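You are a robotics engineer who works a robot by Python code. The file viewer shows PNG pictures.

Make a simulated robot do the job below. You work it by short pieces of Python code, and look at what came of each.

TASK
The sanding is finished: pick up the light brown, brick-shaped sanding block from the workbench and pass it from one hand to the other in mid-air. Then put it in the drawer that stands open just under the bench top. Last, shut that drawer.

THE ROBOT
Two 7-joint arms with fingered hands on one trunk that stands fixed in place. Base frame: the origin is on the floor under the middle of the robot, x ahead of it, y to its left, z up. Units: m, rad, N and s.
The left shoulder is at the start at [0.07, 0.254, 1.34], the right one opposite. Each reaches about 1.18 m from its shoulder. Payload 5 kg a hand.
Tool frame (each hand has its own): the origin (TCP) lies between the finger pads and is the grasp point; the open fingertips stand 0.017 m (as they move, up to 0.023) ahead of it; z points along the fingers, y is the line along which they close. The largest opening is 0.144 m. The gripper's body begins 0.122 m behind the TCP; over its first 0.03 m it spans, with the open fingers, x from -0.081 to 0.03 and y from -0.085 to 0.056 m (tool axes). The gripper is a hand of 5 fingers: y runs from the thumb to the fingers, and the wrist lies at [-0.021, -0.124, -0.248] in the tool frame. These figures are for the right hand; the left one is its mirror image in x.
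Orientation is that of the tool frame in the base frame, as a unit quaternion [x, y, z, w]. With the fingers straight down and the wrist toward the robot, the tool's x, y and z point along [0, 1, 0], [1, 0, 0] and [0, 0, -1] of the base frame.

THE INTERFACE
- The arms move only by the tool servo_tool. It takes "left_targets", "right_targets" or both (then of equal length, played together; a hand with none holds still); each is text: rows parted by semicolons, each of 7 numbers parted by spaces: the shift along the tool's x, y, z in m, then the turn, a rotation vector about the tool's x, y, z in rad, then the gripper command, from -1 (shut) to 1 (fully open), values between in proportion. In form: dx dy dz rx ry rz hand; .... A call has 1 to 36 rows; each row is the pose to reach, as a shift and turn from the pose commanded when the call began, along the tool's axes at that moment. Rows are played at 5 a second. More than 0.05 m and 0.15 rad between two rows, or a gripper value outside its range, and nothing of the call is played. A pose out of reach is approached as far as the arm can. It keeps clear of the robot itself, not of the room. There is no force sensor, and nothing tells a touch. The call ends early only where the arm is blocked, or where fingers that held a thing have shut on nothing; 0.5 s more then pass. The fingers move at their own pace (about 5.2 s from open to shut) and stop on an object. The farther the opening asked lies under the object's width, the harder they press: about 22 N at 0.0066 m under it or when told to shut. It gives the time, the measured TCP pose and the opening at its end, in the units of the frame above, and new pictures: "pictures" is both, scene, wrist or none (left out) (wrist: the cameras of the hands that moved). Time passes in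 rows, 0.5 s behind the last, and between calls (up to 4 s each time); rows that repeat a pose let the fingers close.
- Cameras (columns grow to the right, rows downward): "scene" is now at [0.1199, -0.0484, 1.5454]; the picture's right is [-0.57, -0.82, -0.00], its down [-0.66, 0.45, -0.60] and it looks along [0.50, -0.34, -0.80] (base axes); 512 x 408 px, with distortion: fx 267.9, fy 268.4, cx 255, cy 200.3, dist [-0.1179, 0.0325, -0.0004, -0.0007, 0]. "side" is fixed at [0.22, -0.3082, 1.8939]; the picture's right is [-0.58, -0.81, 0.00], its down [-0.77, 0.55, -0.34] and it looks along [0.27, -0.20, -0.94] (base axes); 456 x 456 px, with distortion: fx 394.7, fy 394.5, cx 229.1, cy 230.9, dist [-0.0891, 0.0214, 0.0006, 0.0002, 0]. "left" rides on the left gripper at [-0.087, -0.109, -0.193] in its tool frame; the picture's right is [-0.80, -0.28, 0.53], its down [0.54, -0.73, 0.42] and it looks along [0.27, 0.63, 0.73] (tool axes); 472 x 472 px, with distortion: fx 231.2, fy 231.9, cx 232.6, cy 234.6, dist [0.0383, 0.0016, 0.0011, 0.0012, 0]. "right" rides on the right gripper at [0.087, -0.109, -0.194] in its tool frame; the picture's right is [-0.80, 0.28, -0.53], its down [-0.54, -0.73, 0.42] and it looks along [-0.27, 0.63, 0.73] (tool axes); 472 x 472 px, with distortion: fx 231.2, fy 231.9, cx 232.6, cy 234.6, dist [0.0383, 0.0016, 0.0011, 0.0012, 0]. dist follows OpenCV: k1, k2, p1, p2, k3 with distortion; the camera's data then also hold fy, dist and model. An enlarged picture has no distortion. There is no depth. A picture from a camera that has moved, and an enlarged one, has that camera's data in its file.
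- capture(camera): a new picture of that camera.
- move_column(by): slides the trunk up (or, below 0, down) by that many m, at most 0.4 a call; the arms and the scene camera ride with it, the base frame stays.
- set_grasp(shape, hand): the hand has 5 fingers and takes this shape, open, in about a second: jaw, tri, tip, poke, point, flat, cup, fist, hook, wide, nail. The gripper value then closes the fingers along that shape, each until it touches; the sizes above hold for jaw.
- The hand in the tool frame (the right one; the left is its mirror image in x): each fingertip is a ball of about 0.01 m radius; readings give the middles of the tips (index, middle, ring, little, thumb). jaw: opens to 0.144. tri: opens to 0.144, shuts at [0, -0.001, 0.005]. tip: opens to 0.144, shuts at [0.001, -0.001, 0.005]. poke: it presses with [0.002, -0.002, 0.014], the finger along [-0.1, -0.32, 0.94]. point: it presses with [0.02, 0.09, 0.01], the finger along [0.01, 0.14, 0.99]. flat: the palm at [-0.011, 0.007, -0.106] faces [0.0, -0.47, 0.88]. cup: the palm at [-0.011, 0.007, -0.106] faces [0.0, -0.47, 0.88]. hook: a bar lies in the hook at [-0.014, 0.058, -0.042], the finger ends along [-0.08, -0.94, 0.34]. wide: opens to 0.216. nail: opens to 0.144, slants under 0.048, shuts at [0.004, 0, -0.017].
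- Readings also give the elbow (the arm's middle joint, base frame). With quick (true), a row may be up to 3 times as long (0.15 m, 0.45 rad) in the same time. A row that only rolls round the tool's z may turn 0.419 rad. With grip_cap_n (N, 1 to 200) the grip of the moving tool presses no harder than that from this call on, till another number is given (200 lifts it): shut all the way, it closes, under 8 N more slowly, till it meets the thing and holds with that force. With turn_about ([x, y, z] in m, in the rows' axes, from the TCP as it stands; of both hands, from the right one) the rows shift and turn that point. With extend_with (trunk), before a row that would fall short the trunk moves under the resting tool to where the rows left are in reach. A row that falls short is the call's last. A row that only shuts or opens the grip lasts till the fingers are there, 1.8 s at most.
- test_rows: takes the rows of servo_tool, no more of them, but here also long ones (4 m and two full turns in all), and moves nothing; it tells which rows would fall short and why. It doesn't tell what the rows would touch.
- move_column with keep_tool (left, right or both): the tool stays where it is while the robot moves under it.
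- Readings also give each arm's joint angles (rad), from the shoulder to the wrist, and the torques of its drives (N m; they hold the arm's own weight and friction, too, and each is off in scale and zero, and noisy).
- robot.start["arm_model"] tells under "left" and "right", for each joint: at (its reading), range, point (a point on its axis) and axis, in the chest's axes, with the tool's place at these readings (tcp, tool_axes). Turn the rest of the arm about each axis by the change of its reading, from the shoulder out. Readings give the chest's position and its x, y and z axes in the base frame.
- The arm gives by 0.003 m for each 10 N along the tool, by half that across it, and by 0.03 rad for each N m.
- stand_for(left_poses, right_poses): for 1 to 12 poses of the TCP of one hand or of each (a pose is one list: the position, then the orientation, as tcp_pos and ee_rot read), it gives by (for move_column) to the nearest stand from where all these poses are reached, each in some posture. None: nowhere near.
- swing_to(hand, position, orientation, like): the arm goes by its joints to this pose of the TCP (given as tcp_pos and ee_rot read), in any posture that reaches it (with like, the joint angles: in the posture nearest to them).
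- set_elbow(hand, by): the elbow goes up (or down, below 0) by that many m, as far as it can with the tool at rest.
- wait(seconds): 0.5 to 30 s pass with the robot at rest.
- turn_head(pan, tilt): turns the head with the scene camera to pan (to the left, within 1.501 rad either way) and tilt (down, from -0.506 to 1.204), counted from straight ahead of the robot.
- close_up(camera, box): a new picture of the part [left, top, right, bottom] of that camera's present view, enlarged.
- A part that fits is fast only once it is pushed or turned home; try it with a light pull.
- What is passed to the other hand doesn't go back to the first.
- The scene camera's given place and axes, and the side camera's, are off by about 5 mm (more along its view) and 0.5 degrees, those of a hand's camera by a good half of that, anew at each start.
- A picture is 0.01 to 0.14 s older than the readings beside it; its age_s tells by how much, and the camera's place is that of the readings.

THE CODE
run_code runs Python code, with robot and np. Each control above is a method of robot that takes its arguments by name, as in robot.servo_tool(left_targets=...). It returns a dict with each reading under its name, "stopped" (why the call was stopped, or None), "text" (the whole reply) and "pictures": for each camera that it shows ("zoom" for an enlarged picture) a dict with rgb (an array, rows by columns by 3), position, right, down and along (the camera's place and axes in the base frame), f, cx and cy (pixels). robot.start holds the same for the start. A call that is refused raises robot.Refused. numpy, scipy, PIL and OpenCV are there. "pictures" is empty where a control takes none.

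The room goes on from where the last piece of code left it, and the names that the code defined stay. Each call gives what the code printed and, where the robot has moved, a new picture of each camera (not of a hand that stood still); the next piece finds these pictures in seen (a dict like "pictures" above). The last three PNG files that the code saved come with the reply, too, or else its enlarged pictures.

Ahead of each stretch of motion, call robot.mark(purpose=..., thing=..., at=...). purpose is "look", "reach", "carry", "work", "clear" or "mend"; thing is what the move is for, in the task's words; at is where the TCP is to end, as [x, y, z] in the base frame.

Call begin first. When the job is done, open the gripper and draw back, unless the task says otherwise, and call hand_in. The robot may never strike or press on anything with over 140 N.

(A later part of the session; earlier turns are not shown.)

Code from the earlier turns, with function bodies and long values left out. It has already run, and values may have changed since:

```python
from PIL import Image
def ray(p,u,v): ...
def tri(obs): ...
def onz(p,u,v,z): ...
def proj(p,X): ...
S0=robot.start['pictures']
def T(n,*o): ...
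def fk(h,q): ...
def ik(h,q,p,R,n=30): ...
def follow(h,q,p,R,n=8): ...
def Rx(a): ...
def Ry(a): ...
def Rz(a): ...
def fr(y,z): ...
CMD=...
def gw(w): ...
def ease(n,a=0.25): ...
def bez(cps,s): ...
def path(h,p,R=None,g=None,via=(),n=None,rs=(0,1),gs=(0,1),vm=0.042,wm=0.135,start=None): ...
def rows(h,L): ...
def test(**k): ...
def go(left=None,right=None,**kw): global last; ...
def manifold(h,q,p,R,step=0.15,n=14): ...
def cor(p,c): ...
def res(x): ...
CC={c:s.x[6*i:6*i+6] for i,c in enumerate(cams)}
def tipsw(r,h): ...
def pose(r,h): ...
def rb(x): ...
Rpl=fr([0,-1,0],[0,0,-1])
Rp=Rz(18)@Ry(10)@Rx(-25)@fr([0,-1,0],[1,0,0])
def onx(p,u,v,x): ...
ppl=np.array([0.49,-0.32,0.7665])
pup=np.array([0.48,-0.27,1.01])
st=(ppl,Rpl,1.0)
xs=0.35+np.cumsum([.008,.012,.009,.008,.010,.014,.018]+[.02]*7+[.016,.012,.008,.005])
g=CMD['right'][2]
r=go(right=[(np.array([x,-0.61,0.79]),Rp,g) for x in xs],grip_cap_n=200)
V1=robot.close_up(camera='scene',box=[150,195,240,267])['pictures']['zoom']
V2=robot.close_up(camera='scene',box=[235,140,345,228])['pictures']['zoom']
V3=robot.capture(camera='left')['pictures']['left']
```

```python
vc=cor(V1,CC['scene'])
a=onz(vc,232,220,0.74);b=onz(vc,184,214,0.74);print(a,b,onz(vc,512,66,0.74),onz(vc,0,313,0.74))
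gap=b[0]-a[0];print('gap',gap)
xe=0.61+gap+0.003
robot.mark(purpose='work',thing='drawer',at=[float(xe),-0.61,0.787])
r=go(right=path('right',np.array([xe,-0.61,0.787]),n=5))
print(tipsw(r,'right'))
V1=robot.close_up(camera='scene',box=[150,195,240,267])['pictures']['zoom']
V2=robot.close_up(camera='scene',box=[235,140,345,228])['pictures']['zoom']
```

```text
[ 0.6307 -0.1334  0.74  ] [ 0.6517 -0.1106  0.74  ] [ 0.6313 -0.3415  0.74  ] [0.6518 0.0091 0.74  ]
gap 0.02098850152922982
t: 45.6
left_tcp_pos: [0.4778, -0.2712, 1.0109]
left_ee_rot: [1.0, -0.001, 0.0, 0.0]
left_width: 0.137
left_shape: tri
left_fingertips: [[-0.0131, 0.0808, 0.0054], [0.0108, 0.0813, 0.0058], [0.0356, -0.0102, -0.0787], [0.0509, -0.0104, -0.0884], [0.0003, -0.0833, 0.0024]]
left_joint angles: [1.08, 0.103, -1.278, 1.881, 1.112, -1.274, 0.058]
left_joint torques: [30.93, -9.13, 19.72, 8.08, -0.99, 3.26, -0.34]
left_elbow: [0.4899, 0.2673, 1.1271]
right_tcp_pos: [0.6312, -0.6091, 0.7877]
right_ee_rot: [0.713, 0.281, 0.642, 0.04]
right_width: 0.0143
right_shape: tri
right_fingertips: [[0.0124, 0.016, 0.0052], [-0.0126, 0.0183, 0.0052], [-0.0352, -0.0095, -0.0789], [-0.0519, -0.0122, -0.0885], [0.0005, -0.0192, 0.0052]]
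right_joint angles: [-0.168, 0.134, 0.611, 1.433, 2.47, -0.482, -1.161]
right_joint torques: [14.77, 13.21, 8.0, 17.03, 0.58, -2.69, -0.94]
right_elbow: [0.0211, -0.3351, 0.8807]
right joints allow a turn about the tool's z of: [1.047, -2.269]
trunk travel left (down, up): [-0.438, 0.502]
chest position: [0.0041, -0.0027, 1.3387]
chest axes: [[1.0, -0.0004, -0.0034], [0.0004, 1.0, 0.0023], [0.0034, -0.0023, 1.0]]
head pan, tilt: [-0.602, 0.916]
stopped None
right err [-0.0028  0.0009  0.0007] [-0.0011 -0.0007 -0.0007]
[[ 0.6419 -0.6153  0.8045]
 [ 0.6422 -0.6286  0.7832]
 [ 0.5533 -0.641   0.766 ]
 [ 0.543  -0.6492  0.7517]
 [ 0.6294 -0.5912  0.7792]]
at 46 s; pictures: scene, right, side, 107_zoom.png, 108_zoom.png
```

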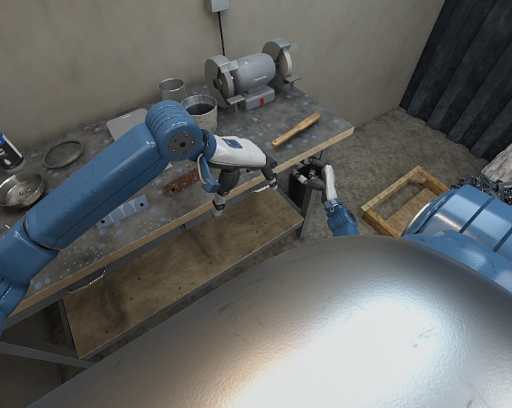

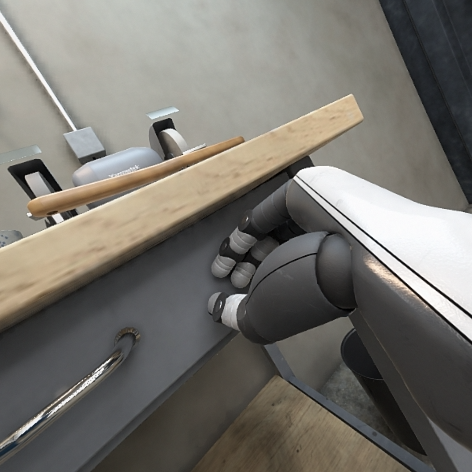

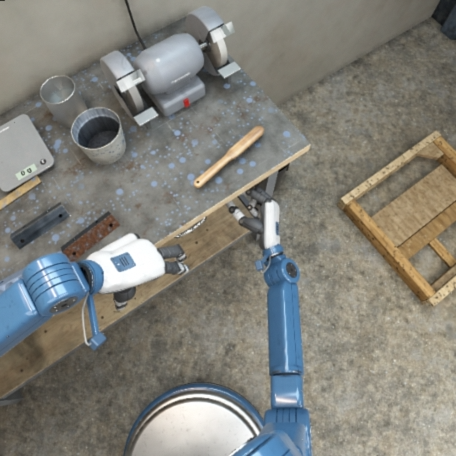

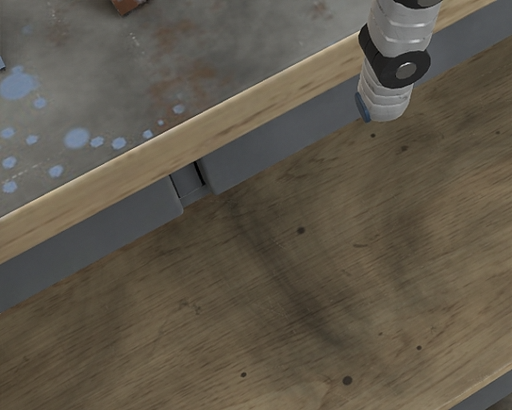

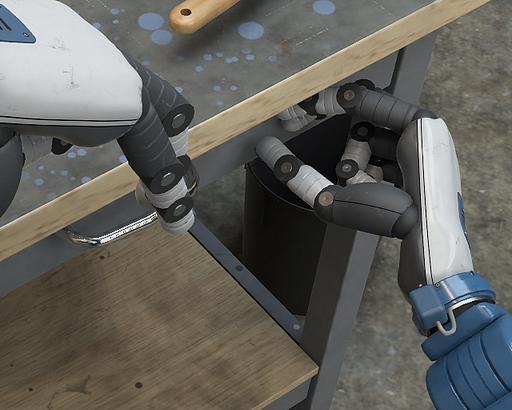

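```python
vc=cor(V1,CC['scene'])
print(onz(vc,216,196,0.74),onz(vc,183,214,0.74),onz(vc,512,35,0.74),'rail',onz(vc,198,201,0.74),onz(vc,198,201,0.72))
T('shelf corner',(cor(V2,CC['scene']),318,371),(cor(V3,CC['left']),257.7,254.7))
V4=robot.close_up(camera='scene',box=[165,210,205,242])['pictures']['zoom']
V5=robot.close_up(camera='left',box=[215,392,295,472])['pictures']['zoom']
V6=robot.close_up(camera='right',box=[60,300,260,470])['pictures']['zoom']
for n,v in (('v4',V4),('v5',V5),('v6',V6)):Image.fromarray((255*(v['rgb']/255.)**0.6).astype('uint8')).save(n+'.png')
```

```text
[ 0.6521 -0.1332  0.74  ] [ 0.652  -0.1104  0.74  ] [ 0.6532 -0.3562  0.74  ] rail [ 0.6553 -0.1223  0.74  ] [ 0.6686 -0.1241  0.72  ]
shelf corner [ 0.6594 -0.7843  0.2315] [0.0001 0.0001]
at 48 s; pictures: v4.png, v5.png, v6.png
```

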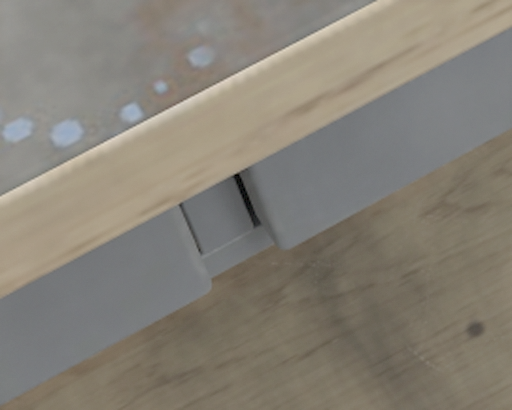

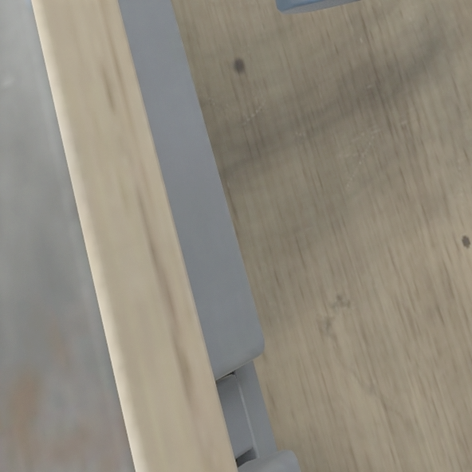

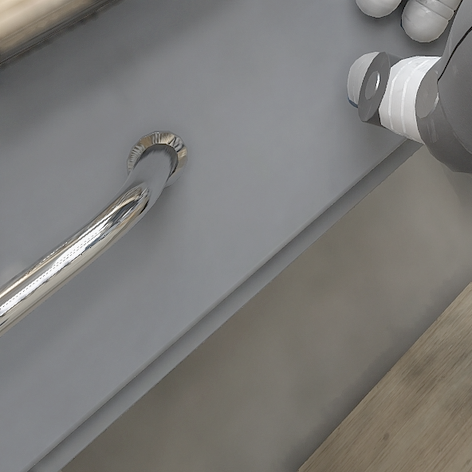

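```python
pe=np.array([0.45,-0.61,0.81])
robot.mark(purpose='clear',thing='drawer',at=pe.tolist())
r=go(right=path('right',pe,Rp,1.0,n=11,gs=(0.1,0.7)))
V1=robot.close_up(camera='scene',box=[150,195,240,267])['pictures']['zoom']
sd=robot.capture(camera='side');print(sd.get('right_width'))
Image.fromarray(np.hstack([S0['side']['rgb'],sd['pictures']['side']['rgb']])).save('cmp.png');Image.fromarray(V1['rgb']).save('v1.png')
```

```text
t: 50.7
left_tcp_pos: [0.4783, -0.2711, 1.0105]
left_ee_rot: [1.0, 0.0, -0.001, 0.0]
left_width: 0.137
left_shape: tri
left_fingertips: [[-0.0131, 0.0808, 0.0054], [0.0108, 0.0813, 0.0058], [0.0356, -0.0102, -0.0787], [0.0509, -0.0104, -0.0884], [0.0003, -0.0833, 0.0024]]
left_joint angles: [1.08, 0.103, -1.278, 1.88, 1.114, -1.272, 0.056]
left_joint torques: [31.16, -10.11, 19.69, 8.67, -1.13, 3.05, -0.4]
left_elbow: [0.4891, 0.2681, 1.1282]
right_tcp_pos: [0.4494, -0.6088, 0.809]
right_ee_rot: [0.714, 0.281, 0.64, 0.038]
right_width: 0.1008
right_shape: tri
right_fingertips: [[0.0134, 0.0601, 0.0062], [-0.0124, 0.0607, 0.0059], [-0.0352, -0.0095, -0.0789], [-0.0519, -0.0122, -0.0885], [0.0005, -0.0615, 0.0048]]
right_joint angles: [-0.492, 0.058, 0.721, 1.67, 2.553, -0.579, -1.101]
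right_joint torques: [0.09, 12.13, 12.52, 15.4, 1.5, -2.61, -0.77]
right_elbow: [-0.1299, -0.3039, 0.9151]
right joints allow a turn about the tool's z of: [1.396, -2.618]
trunk travel left (down, up): [-0.438, 0.502]
chest position: [0.0045, -0.0024, 1.3396]
chest axes: [[1.0, 0.0, -0.003], [0.0, 1.0, 0.0022], [0.003, -0.0022, 1.0]]
head pan, tilt: [-0.602, 0.916]
stopped None
right err [-0.0006  0.0012 -0.001 ] [0.0007 0.0046 0.0011]
None
at 51 s; pictures: scene, right, side, cmp.png, v1.png
```

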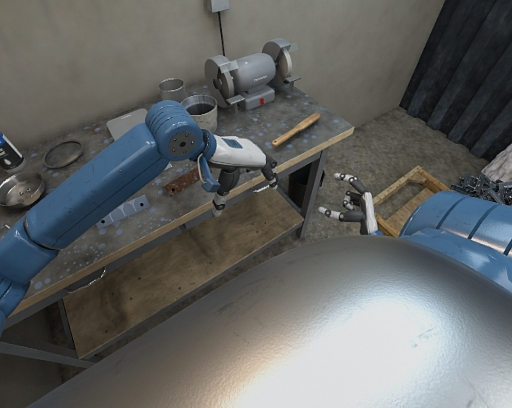

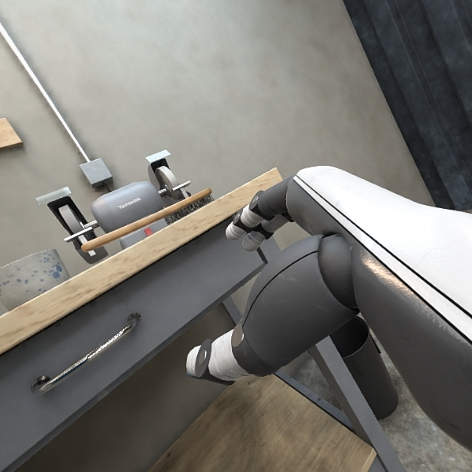

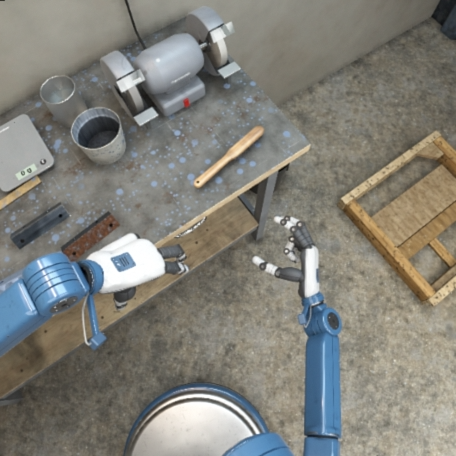

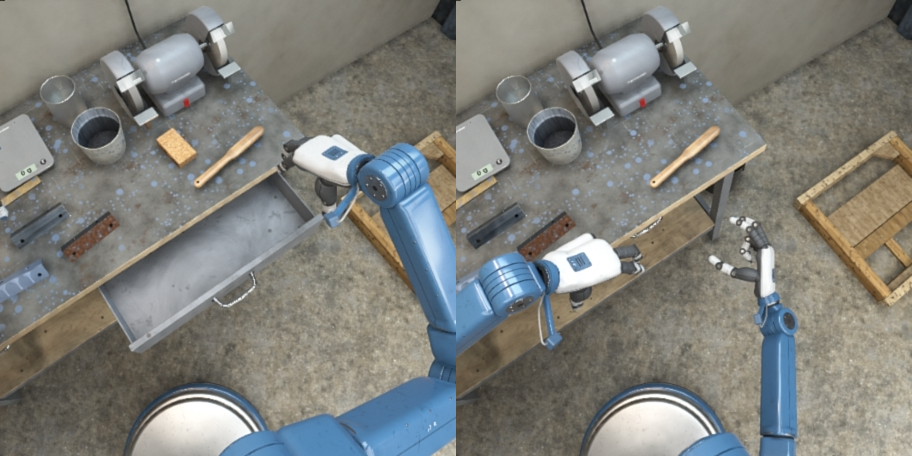

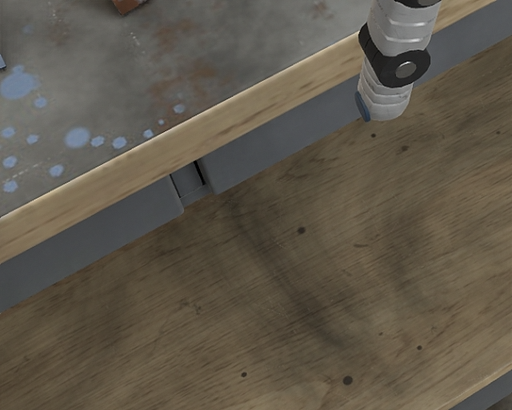

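Request:
hand_in()

```text
Handed in.
```

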